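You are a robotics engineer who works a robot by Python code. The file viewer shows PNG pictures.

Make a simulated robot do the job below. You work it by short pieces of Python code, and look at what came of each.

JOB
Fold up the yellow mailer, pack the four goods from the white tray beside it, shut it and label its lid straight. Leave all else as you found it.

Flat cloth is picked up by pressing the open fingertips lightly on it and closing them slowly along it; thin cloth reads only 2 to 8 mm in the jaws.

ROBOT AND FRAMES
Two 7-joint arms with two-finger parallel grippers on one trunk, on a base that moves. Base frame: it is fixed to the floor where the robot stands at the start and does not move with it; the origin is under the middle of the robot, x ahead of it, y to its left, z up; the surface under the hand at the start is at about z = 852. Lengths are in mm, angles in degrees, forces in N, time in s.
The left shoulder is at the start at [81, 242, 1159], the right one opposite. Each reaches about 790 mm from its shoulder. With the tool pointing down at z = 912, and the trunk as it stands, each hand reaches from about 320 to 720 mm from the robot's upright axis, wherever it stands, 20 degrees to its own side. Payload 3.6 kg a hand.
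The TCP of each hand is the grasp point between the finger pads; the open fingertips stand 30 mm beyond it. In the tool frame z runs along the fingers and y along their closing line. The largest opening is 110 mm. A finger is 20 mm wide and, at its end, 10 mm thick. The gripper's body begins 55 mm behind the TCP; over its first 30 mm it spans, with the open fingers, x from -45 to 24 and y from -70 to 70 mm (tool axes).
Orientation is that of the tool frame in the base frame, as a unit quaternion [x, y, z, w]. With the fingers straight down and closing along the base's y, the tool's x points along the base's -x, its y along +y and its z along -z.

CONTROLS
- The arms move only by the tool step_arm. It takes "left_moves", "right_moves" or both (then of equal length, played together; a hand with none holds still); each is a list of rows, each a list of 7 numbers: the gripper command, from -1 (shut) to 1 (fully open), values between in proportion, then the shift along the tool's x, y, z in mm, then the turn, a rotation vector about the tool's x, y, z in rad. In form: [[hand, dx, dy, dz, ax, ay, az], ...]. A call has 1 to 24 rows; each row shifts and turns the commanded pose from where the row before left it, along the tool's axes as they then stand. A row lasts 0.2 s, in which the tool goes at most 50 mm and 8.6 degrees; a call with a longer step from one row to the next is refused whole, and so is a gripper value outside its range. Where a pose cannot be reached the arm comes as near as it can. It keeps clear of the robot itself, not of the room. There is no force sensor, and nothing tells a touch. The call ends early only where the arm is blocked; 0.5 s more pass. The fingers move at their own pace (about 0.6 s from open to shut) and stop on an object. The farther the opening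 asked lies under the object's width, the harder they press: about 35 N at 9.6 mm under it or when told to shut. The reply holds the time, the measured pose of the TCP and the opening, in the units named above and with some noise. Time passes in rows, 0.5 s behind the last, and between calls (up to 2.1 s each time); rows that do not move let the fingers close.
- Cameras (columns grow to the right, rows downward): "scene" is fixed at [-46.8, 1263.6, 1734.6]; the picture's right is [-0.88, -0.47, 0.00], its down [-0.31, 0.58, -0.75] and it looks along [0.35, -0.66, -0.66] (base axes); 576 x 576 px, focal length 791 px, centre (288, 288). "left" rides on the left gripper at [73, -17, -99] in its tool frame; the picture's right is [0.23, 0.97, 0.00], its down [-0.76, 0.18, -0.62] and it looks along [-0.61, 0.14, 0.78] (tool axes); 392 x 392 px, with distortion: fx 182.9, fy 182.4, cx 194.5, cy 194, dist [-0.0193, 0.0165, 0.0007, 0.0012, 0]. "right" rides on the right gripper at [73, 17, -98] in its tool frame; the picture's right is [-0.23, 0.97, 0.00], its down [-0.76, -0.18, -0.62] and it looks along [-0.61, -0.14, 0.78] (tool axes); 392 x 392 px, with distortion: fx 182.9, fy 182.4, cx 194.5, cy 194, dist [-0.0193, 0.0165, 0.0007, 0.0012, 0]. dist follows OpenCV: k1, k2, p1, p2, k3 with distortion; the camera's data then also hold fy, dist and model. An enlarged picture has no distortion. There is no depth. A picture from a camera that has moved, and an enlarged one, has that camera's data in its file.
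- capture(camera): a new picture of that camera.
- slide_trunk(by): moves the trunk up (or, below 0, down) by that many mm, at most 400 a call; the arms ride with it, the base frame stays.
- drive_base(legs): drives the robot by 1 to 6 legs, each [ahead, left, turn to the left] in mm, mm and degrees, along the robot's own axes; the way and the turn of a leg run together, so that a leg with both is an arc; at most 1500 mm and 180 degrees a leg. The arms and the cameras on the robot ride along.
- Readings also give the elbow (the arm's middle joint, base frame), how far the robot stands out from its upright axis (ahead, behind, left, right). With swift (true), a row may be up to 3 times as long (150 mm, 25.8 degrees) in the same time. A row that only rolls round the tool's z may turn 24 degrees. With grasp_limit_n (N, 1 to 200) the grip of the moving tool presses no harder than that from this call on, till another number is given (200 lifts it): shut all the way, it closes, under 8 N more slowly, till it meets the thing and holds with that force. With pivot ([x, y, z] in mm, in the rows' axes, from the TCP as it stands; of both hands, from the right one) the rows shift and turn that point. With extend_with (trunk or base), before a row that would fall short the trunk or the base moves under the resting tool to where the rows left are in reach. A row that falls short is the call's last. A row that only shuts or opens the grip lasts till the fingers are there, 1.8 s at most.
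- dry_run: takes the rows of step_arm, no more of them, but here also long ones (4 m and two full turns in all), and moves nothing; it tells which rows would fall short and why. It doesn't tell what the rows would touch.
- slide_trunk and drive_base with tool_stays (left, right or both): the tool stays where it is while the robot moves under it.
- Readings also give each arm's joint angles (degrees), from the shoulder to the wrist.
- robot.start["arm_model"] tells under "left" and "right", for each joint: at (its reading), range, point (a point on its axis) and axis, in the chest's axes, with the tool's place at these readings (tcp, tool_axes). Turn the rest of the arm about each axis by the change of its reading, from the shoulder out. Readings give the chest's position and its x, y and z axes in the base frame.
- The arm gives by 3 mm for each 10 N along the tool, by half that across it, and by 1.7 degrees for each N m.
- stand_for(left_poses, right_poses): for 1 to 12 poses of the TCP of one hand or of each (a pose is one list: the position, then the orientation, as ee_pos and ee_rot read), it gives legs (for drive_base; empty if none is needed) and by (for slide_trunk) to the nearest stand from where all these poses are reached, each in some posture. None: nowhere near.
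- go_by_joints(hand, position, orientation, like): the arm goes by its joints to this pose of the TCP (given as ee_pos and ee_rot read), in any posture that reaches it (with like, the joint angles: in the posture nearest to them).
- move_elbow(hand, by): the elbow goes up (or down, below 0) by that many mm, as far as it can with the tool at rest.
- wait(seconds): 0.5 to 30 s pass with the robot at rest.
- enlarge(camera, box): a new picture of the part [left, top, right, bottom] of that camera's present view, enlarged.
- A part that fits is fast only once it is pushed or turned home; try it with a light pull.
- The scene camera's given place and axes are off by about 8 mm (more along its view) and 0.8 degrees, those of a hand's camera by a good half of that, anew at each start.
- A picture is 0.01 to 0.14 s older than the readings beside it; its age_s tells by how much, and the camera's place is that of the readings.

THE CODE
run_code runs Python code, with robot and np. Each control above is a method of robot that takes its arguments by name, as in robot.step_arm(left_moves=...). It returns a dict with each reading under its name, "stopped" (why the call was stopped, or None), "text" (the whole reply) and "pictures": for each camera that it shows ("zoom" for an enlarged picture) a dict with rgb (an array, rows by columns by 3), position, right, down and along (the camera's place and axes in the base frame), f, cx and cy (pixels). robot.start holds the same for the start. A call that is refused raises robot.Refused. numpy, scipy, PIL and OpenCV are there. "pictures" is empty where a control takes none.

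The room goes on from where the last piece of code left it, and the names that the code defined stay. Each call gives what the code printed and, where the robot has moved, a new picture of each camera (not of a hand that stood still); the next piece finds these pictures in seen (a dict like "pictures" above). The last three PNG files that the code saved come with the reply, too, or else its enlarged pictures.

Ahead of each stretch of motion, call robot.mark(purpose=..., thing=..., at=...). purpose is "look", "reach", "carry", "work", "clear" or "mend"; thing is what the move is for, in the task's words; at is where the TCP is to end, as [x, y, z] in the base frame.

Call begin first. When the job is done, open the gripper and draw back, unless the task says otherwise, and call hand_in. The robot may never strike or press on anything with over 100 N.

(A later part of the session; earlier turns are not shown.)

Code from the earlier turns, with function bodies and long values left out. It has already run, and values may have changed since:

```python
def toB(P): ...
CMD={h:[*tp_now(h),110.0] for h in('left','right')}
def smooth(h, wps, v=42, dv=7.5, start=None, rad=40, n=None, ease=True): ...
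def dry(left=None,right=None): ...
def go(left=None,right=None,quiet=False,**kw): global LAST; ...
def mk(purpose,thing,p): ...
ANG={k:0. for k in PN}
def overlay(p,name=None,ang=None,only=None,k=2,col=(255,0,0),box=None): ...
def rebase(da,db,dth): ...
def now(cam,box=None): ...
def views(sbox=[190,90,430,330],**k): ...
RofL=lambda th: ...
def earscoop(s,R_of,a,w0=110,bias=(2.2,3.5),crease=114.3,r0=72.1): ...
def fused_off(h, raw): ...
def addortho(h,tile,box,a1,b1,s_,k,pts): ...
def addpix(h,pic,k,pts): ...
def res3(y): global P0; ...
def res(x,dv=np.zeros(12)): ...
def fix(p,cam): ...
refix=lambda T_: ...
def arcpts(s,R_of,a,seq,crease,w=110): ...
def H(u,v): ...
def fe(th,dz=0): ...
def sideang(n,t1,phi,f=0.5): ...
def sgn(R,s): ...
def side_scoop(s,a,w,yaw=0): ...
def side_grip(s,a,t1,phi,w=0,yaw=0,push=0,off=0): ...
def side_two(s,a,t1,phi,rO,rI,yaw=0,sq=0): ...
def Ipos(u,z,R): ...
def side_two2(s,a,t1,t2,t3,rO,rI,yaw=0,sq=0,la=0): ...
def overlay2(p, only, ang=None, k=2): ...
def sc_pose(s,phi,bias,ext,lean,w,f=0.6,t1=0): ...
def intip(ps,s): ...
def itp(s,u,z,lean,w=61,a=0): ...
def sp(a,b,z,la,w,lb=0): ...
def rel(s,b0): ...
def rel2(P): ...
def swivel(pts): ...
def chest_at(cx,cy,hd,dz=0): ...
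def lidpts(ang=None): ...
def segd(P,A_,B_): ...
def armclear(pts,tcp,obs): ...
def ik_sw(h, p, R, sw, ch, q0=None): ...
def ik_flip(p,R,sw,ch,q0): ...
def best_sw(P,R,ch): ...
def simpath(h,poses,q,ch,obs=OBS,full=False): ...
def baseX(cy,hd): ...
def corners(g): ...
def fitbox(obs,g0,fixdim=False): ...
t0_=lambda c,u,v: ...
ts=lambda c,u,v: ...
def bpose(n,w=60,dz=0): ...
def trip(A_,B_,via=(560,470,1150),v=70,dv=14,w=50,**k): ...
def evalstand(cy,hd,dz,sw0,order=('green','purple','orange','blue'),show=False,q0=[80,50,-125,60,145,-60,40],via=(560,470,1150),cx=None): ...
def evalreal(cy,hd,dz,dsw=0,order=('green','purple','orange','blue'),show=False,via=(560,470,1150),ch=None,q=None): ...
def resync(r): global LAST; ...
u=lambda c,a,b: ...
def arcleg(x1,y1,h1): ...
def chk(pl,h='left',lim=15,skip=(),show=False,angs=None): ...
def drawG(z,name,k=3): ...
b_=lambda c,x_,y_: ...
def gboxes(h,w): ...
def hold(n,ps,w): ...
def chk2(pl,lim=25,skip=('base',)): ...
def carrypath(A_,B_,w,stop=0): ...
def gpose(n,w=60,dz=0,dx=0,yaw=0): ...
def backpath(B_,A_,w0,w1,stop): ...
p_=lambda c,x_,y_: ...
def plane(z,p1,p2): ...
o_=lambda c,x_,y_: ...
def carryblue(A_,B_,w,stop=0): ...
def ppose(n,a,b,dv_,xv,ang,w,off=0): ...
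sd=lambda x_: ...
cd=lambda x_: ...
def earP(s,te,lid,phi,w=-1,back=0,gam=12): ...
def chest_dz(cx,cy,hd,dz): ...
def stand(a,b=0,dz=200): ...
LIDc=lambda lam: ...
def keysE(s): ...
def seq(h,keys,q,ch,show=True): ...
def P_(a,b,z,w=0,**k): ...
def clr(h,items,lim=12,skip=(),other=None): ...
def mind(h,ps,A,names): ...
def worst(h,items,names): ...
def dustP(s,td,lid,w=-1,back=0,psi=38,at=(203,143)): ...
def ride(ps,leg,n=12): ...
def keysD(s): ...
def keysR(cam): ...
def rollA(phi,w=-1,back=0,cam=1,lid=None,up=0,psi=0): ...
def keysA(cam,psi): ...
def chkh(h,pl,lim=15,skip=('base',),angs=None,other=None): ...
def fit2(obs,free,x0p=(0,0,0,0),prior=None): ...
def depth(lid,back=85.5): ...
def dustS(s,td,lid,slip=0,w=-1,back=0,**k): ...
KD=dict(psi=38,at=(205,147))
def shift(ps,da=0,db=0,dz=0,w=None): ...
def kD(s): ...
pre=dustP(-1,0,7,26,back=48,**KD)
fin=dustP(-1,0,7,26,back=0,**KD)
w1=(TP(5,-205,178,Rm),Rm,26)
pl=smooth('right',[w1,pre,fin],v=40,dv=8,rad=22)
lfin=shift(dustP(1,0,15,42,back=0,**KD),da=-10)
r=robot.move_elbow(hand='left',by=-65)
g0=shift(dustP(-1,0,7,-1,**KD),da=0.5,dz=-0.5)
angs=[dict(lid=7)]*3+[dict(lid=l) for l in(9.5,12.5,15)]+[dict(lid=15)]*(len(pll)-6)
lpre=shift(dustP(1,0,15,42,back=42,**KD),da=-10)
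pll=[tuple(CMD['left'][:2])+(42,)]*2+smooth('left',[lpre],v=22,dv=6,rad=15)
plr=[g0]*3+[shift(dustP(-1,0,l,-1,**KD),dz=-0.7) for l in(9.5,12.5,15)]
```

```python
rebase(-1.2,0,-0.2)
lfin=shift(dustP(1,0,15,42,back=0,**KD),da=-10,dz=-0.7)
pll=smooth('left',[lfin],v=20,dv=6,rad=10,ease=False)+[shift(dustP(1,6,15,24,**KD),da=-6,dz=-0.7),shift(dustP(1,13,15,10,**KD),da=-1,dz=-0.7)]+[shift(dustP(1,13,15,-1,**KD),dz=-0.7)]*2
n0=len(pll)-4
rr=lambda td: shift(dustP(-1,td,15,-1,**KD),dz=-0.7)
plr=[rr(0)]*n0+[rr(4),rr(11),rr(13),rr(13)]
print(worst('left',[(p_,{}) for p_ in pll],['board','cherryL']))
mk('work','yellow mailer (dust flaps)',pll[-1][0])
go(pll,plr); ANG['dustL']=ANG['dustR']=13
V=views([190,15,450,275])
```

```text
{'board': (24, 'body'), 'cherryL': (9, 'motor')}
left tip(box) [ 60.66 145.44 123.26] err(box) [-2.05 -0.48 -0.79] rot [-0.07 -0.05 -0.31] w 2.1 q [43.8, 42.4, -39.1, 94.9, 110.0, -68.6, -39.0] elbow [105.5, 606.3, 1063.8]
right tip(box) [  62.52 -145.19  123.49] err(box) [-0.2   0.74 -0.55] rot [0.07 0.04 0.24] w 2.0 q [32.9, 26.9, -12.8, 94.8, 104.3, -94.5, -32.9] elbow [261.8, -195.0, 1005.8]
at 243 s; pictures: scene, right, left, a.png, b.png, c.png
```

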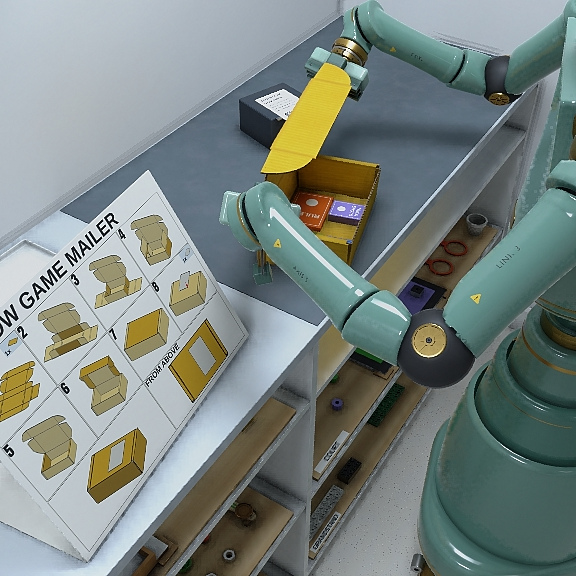

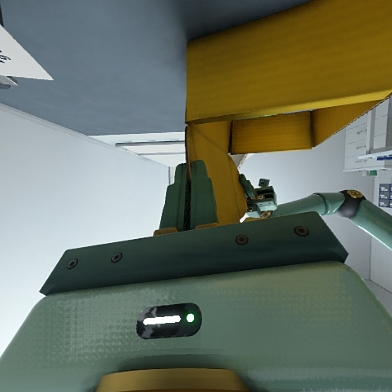

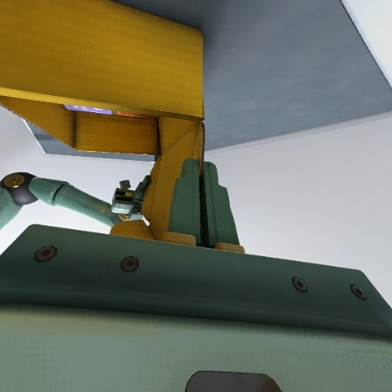

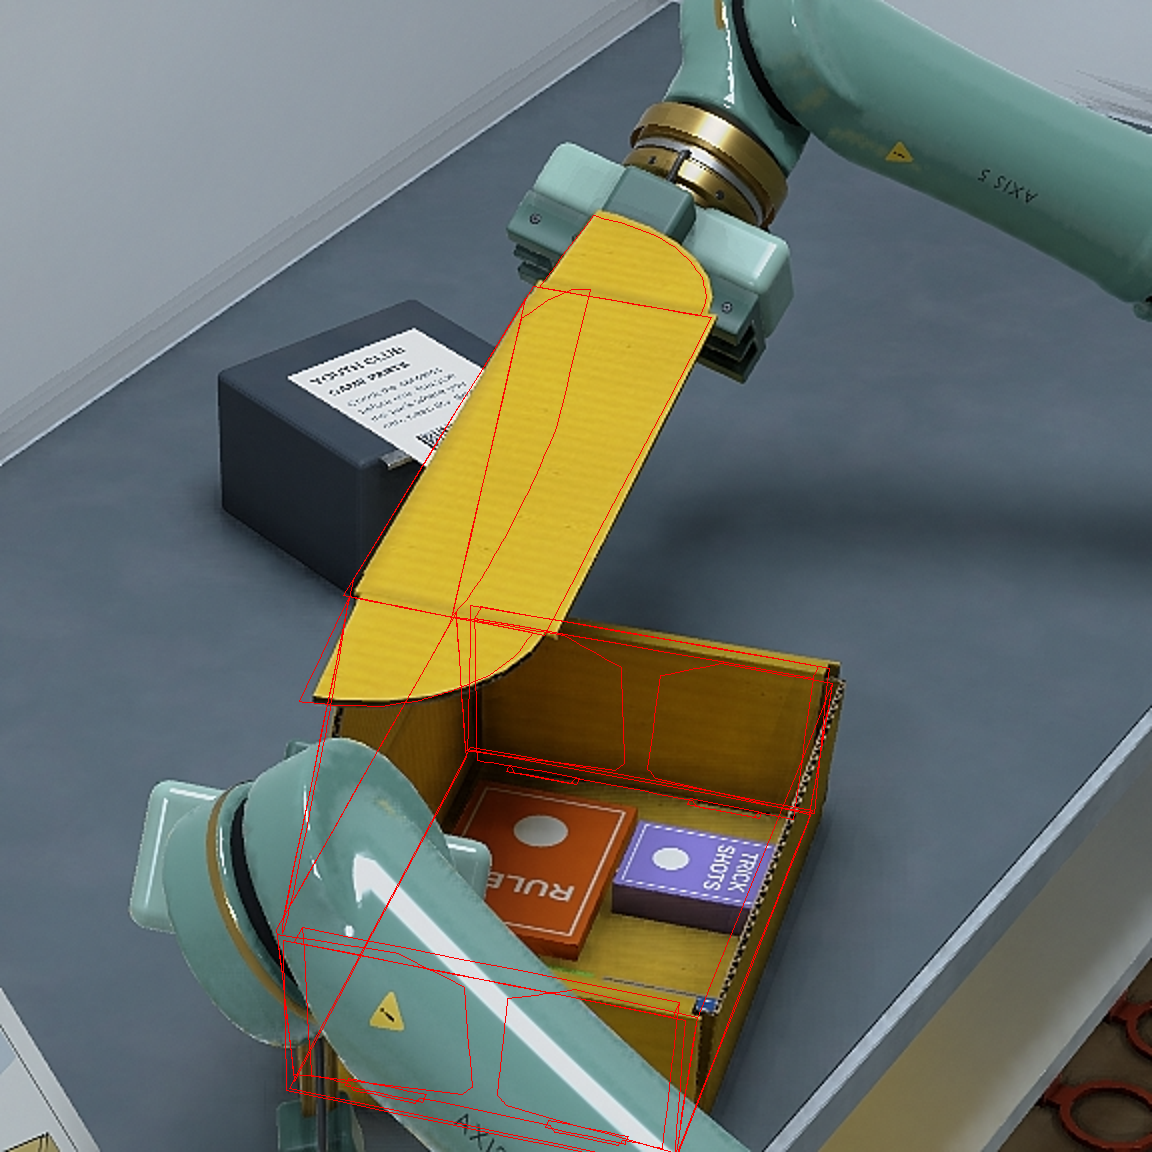

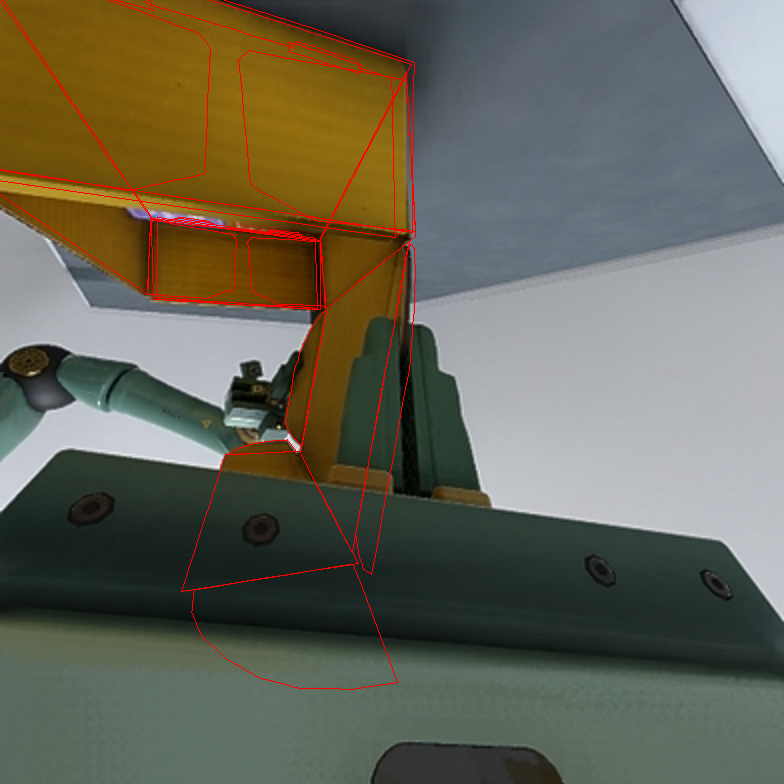

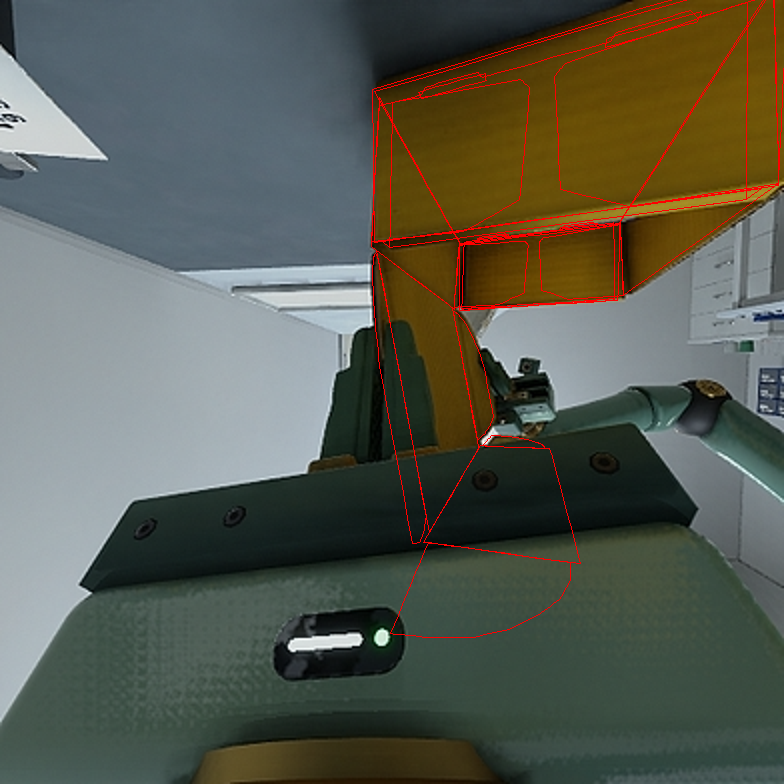

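```python
tds=[18,25,32.5,40,47.5,55,62.5,70,77.5,84.5,90,92.5]
pll=[shift(dustP(1,t,15,-1,**KD),da=-0.5,dz=-0.7) for t in tds]; plr=[shift(dustP(-1,t,15,-1,**KD),da=-1.5,dz=-0.7) for t in tds]
angs=[dict(dustL=t,dustR=t) for t in tds]
chkh('left',pll,lim=15,angs=angs,skip=('base','dustL'),other=plr); chkh('right',plr,lim=15,angs=angs,skip=('base','dustR'),other=pll)
if dry(pll,plr):
    mk('work','yellow mailer (dust flaps)',pll[-1][0])
    go(pll,plr); ANG['dustL']=ANG['dustR']=92
    V=views([190,15,450,275])
```

```text
left rows 12 ik err 0.1 board 68 margins [ 77.  26. 108.  18.  60.  78. 114.] min|j6| 52.0 end q [ 11.   3. -33. 122.  -4. -86.  58.] elbow [-369.  245.   80.]
left close: {('cherryL', 'motor'): (11.1, 0)}
right rows 12 ik err 0.0 board 382 margins [ 66.   3. 131.  17.  65.  73. 143.] min|j6| 69.0 end q [ -0. -20. -16. 123. -11. -69.  24.] elbow [-424. -123.   96.]
right close: {('cherryR', 'motor'): (11.2, 0)}
dry 12 every row is in reach
left tip(box) [ 29.62 105.68 116.58] err(box) [-2.73  0.   -1.89] rot [-0.02 -0.02 -0.42] w 2.1 q [9.6, 0.8, -31.6, 122.2, -5.1, -83.8, 54.4] elbow [27.0, 377.7, 933.5]
right tip(box) [  31.6 -105.3  118.2] err(box) [ 0.21  0.53 -0.37] rot [-0.08 -0.22  0.17] w 2.0 q [6.0, -3.9, -25.9, 123.4, -6.6, -79.3, 45.8] elbow [101.9, -56.6, 930.3]
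at 247 s; pictures: scene, right, left, a.png, b.png, c.png
```

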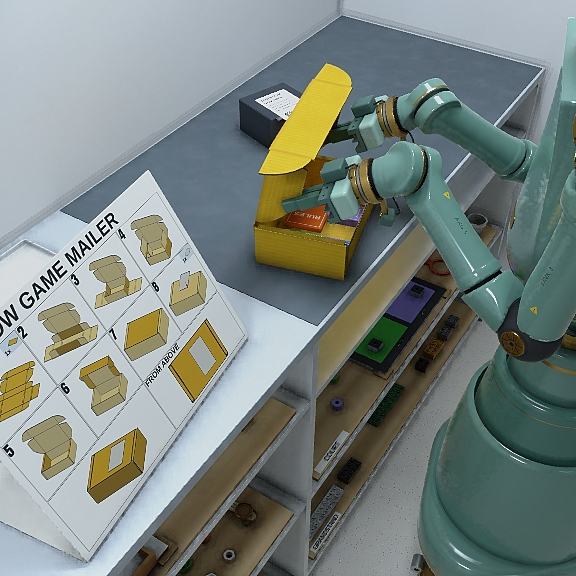

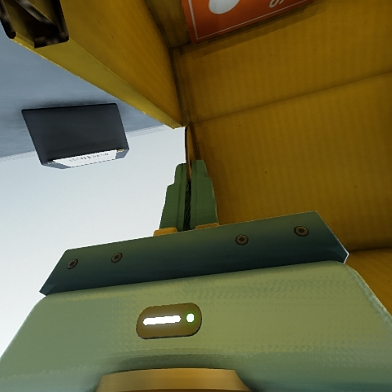

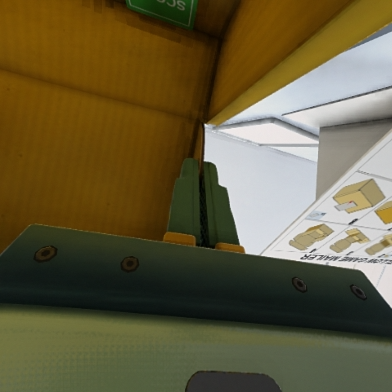

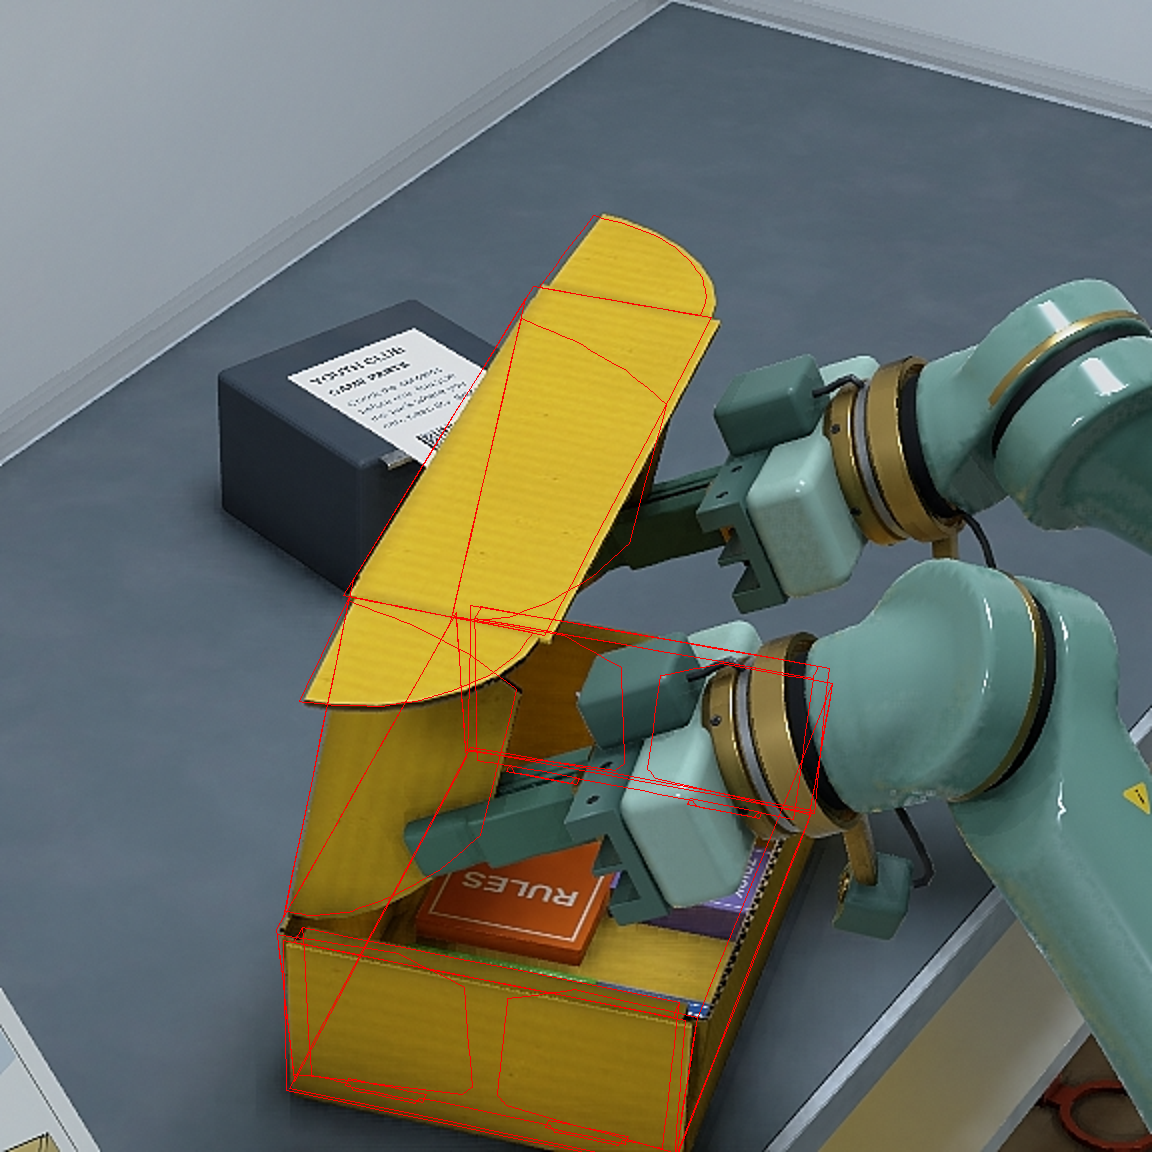

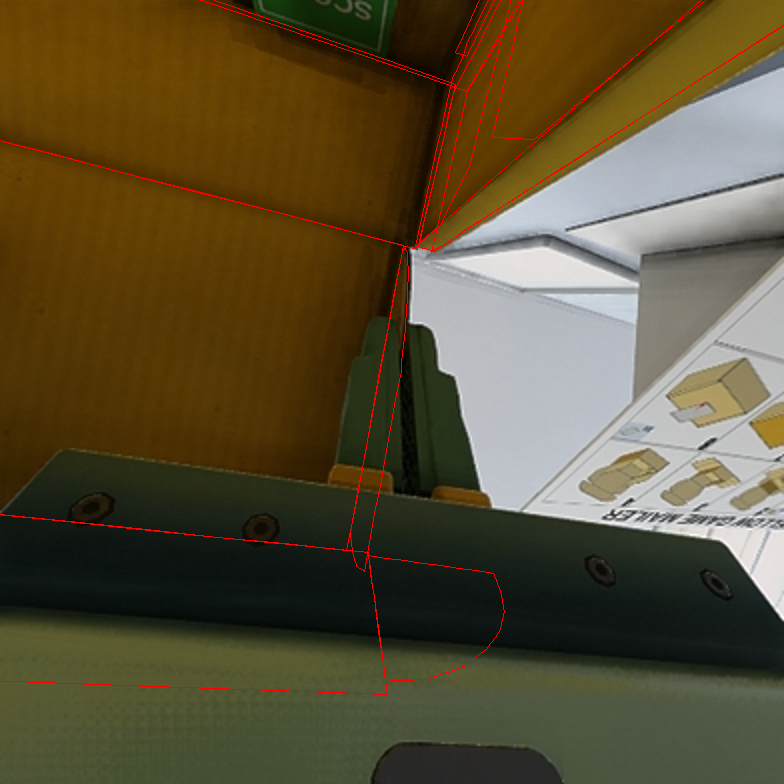

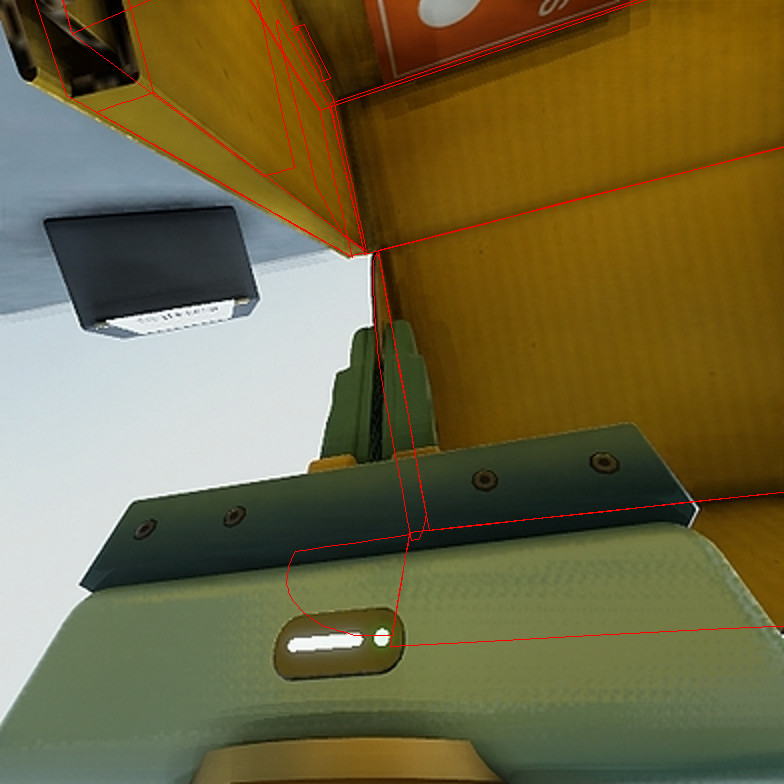

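```python
zl=now('left',[165,85,245,165]); zr=now('right',[148,85,228,165]); zs=now('scene',[235,195,305,265])
overlay(zl,'a.png'); overlay(zr,'b.png'); overlay(zs,'c.png')
```

```text
at 247 s; pictures: a.png, b.png, c.png
```

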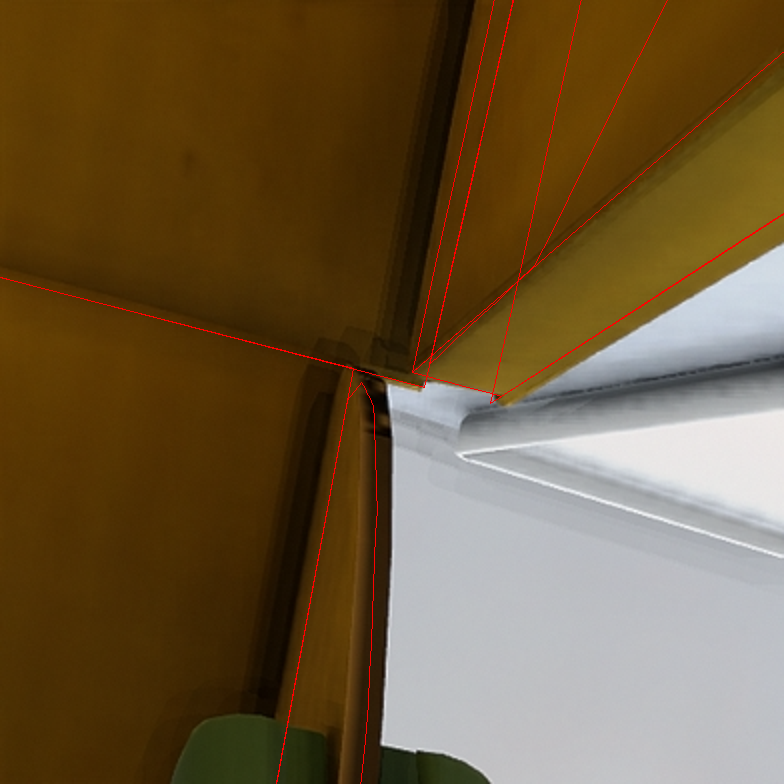

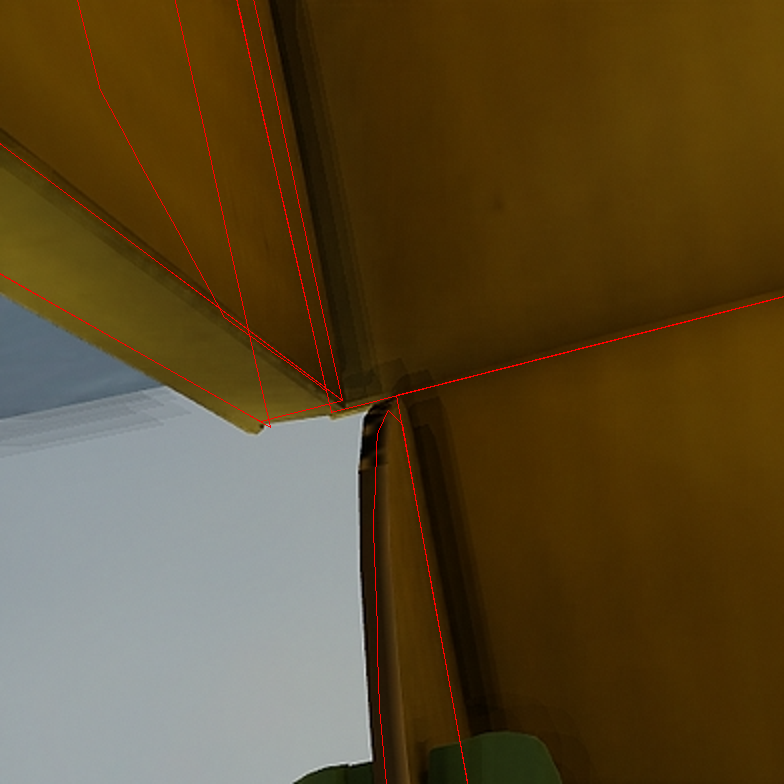

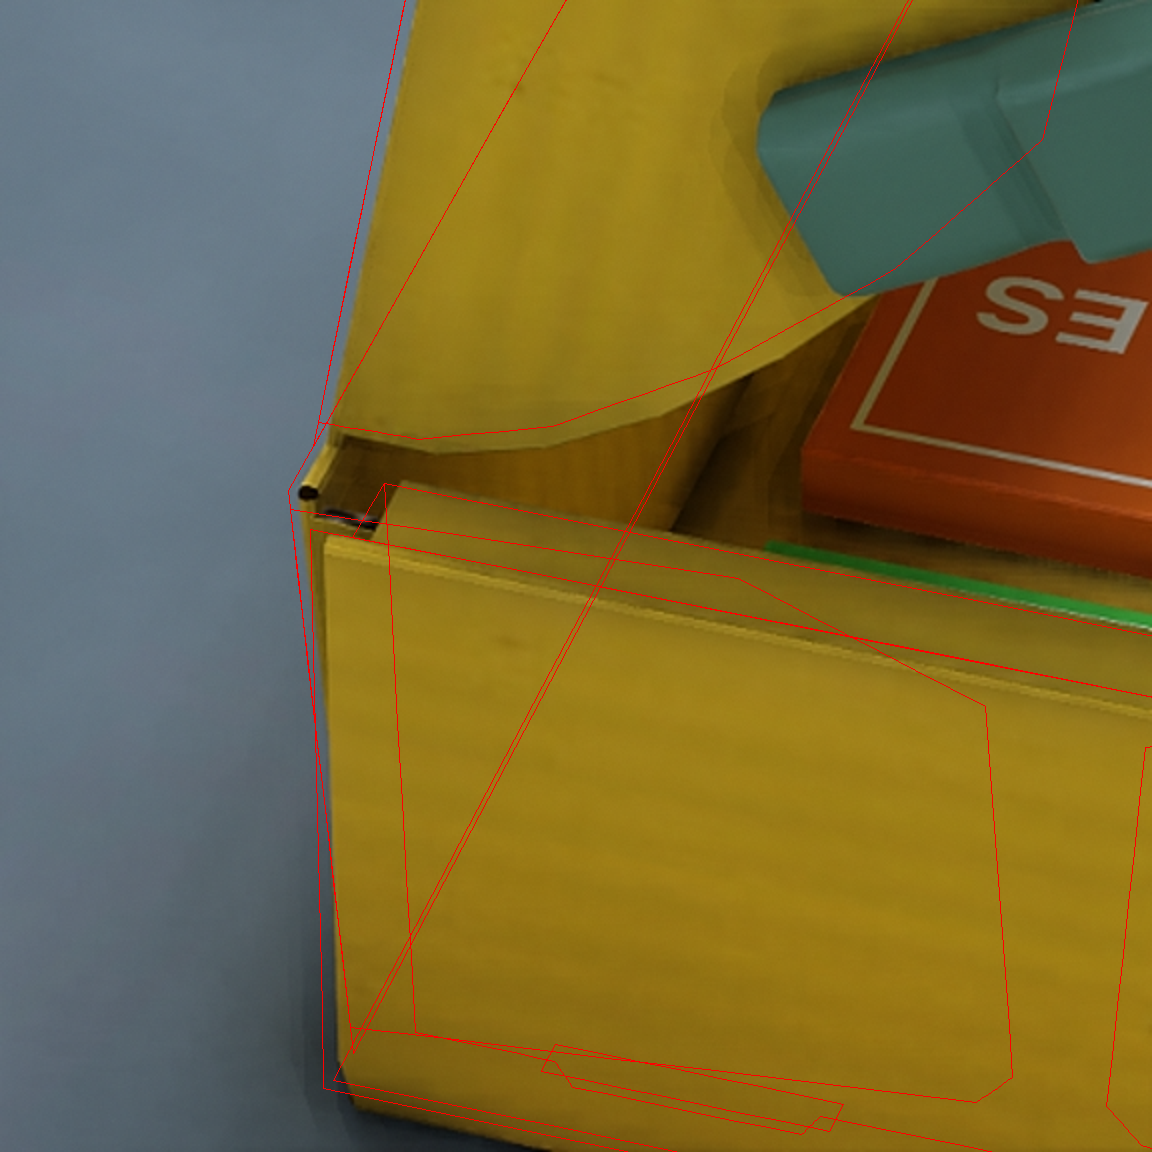

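```python
rebase(-2,0,0)
LS=[(18,0),(22,0),(26.5,0),(31,0),(34.5,0.5),(37,2),(38.5,3.5)]
pll=[shift(dustS(1,92.5,l,sp,-1,**KD),da=1.5,dz=-0.2) for l,sp in LS]; plr=[shift(dustS(-1,92.5,l,sp,-1,**KD),da=0.5,dz=-0.7) for l,sp in LS]
angs=[dict(lid=l) for l,_ in LS]
chkh('left',pll,lim=22,angs=angs,skip=('base','dustL'),other=plr); chkh('right',plr,lim=22,angs=angs,skip=('base','dustR'),other=pll)
if dry(pll,plr):
    mk('work','yellow mailer (lid with dust flaps)',pll[-1][0])
    go(pll[:4],plr[:4]); ANG['lid']=31
    zl=now('left',[145,45,265,165]); zr=now('right',[128,45,248,165]); zs=now('scene',[230,130,410,310])
    overlay(zl,'a.png'); overlay(zr,'b.png'); overlay(zs,'c.png')
```

```text
left rows 7 ik err 0.0 board 214 margins [ 68.  26. 108.  22. 120.  85.  94.] min|j6| 56.0 end q [  2.  10. -39. 114. -44. -56.  78.] elbow [-418.  282.   76.]
left close: {('flap', 'motor'): (15.7, 6), ('outerL', 'tip+'): (12.9, 6), ('stripL', 'tip+'): (11.3, 6), ('stripL', 'tip-'): (12.8, 6), ('innerL', 'tip+'): (11.3, 6), ('innerL', 'tip-'): (12.8, 6), ('front', 'body'): (13.5, 6), ('fearL', 'body'): (11.9, 6), ('outerL', 'shank+'): (14.2, 6), ('outerL', 'body'): (8.8, 6), ('stripL', 'shank+'): (14.2, 6), ('stripL', 'shank-'): (15.8, 6), ('stripL', 'body'): (8.8, 6), ('innerL', 'shank+'): (14.2, 6), ('innerL', 'shank-'): (15.8, 6), ('innerL', 'body'): (9.1, 6), ('bench', 'cam'): (13.2, 6), ('table', 'cam'): (12.1, 6), ('bearL', 'tip+'): (18.7, 6), ('bearL', 'tip-'): (20.0, 6), ('outerL', 'clamp+'): (17.5, 6), ('outerL', 'tip-'): (18.8, 6), ('stripL', 'clamp+'): (17.3, 6), ('stripL', 'clamp-'): (18.6, 6), ('innerL', 'clamp+'): (17.3, 6), ('innerL', 'clamp-'): (18.6, 6), ('cherryL', 'motor'): (18.9, 6), ('fearL', 'shank+'): (20.5, 6), ('fearL', 'clamp+'): (20.1, 6), ('fearL', 'clamp-'):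 (22.0, 6), ('outerL', 'shank-'): (21.2, 6)}
right rows 7 ik err 0.0 board 383 margins [ 63.  21. 116.  21. 118.  89. 104.] min|j6| 46.0 end q [ -3.   4. -31. 115. -46. -46.  68.] elbow [-444. -246.   75.]
right close: {('flap', 'motor'): (16.3, 6), ('outerR', 'tip-'): (12.4, 6), ('stripR', 'tip+'): (12.5, 6), ('stripR', 'tip-'): (10.9, 6), ('innerR', 'tip+'): (12.5, 6), ('innerR', 'tip-'): (10.9, 6), ('front', 'body'): (12.8, 6), ('fearR', 'body'): (11.5, 6), ('outerR', 'shank-'): (13.7, 6), ('outerR', 'body'): (8.4, 6), ('stripR', 'shank+'): (15.3, 6), ('stripR', 'shank-'): (13.7, 6), ('stripR', 'body'): (8.3, 6), ('innerR', 'shank+'): (15.3, 6), ('innerR', 'shank-'): (13.7, 6), ('innerR', 'body'): (8.5, 6), ('bench', 'cam'): (12.2, 6), ('table', 'cam'): (11.6, 6), ('fearR', 'shank-'): (19.8, 6), ('fearR', 'clamp-'): (19.6, 6), ('bearR', 'tip+'): (20.3, 6), ('bearR', 'tip-'): (18.6, 6), ('outerR', 'tip+'): (18.4, 6), ('outerR', 'clamp-'): (16.9, 6), ('stripR', 'clamp+'): (18.1, 6), ('stripR', 'clamp-'): (16.7, 6), ('innerR', 'clamp+'): (18.1, 6), ('innerR', 'clamp-'): (16.9, 6), ('cherryR', 'motor'): (19.5, 6), ('fearR', 'clamp+'): (21.8, 6), ('outerR', 'shank+'): (20.9, 6)}
dry 7 every row is in reach
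left tip(box) [ 21.16 106.36 101.74] err(box) [-1.84  0.58 -2.09] rot [ 0.04 -0.45 -0.21] w 2.1 q [3.4, 9.0, -38.0, 117.1, -34.9, -60.2, 70.9] elbow [-14.1, 412.5, 928.7]
right tip(box) [  22.79 -105.4   102.62] err(box) [ 0.79  0.41 -0.73] rot [ 0.   -0.48  0.14] w 2.0 q [-1.4, 4.3, -30.9, 118.3, -35.8, -52.6, 61.9] elbow [68.1, -104.0, 929.5]
at 248 s; pictures: scene, right, left, a.png, b.png, c.png
```

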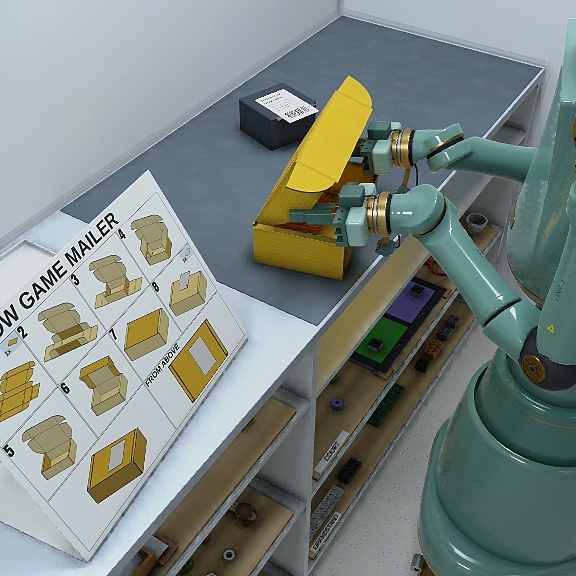

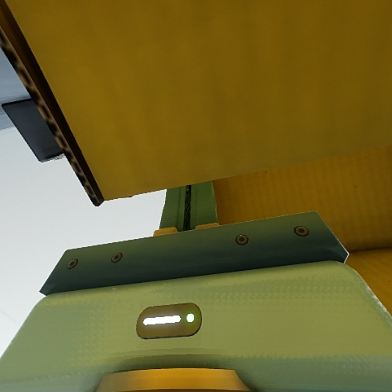

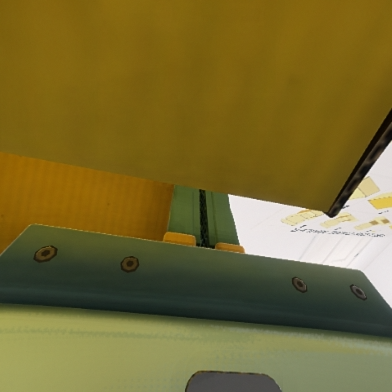

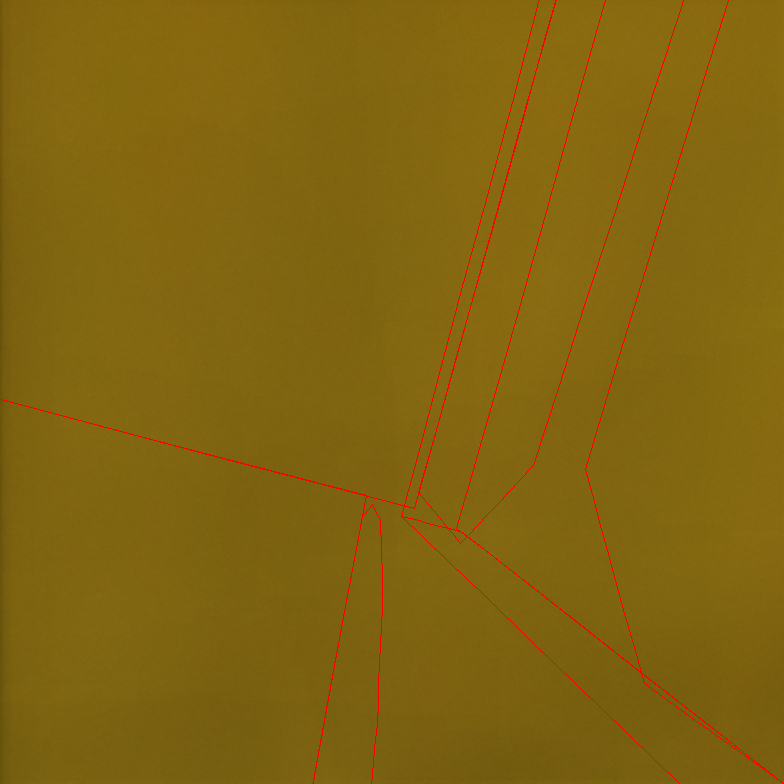

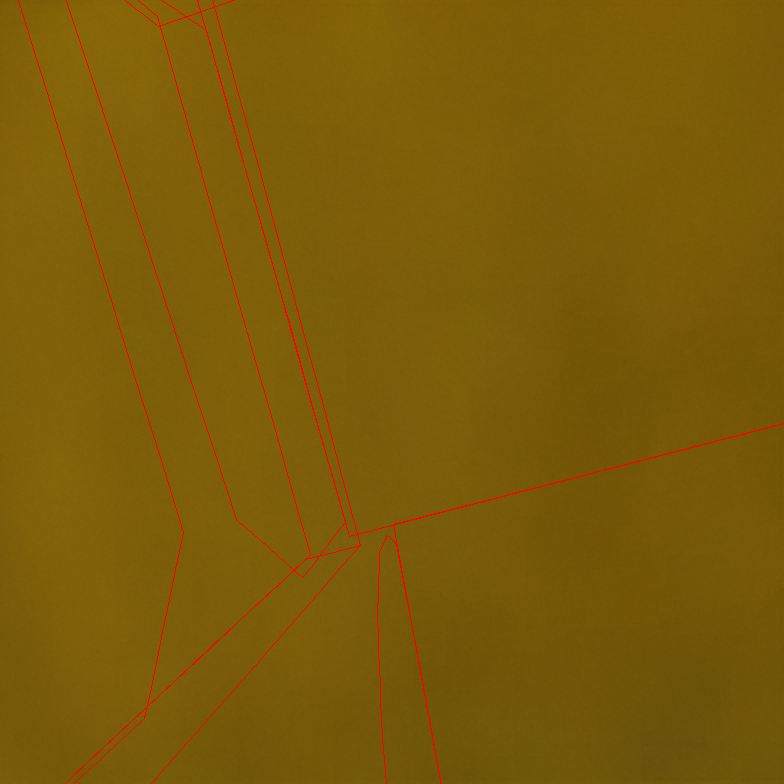

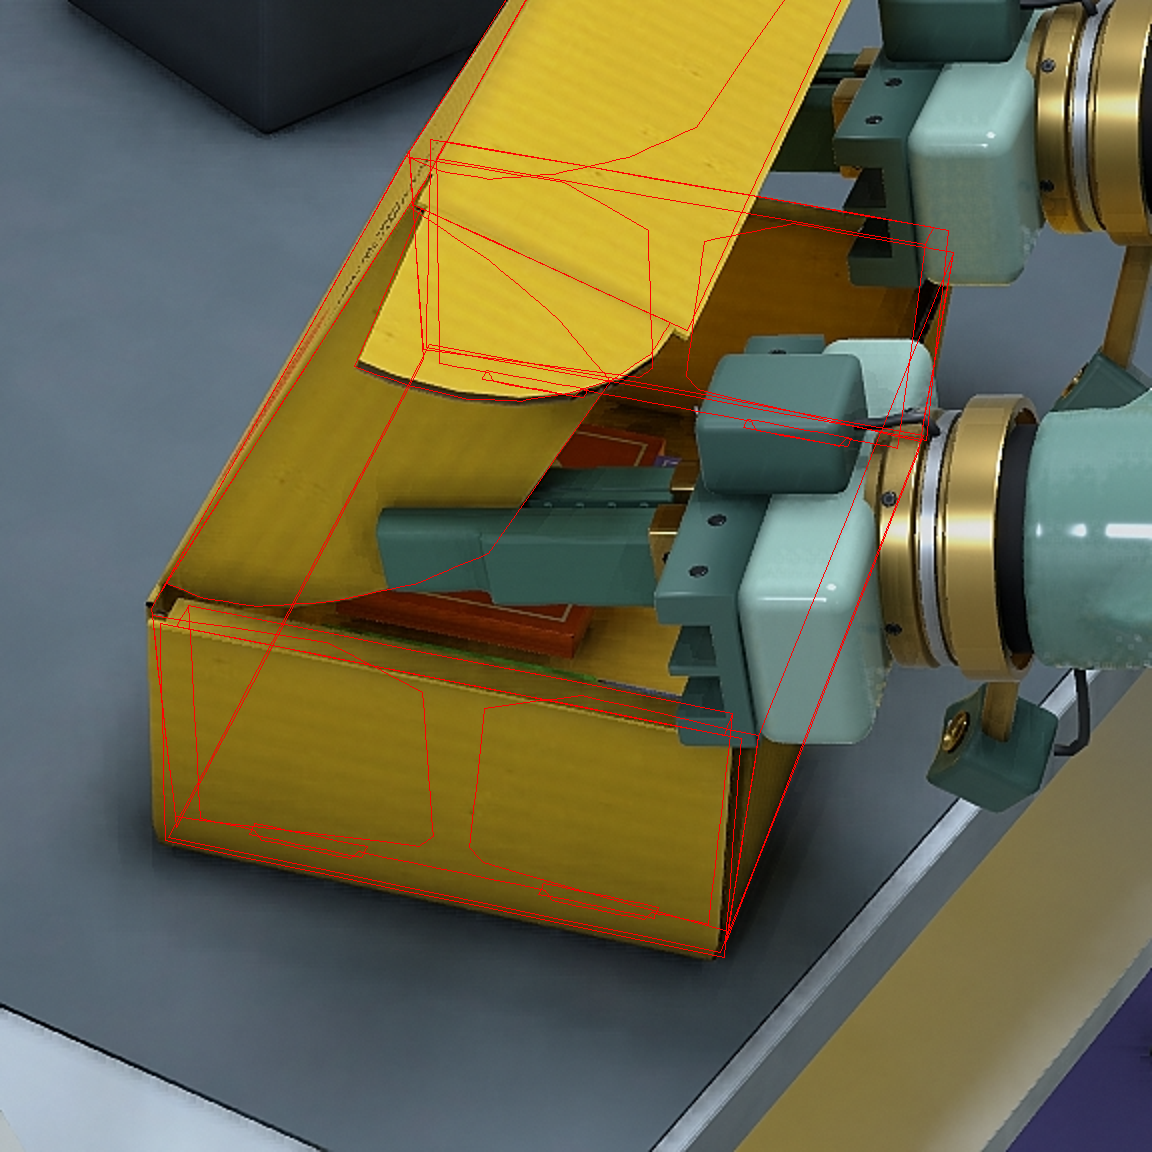

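```python
go(pll[4:],plr[4:]); ANG['lid']=38.5
zs=now('scene',[230,130,410,310]); z2=now('scene',[245,195,315,265]); z3=now('scene',[300,90,440,230])
overlay(zs,'a.png'); overlay(z2,'b.png'); overlay(z3,'c.png')
```

```text
left tip(box) [ 16.09 107.11  95.28] err(box) [-3.09  1.21  0.03] rot [-0.11 -1.27  0.04] w 2.1 q [1.7, 9.8, -38.7, 113.9, -46.9, -54.8, 79.3] elbow [-25.6, 413.5, 931.6]
right tip(box) [  18.98 -104.42   97.6 ] err(box) [0.79 1.24 2.76] rot [-0.23 -1.44  0.45] w 2.0 q [-3.3, 4.8, -30.9, 115.2, -48.3, -45.2, 69.7] elbow [60.8, -110.8, 928.9]
at 249 s; pictures: scene, right, left, a.png, b.png, c.png
```

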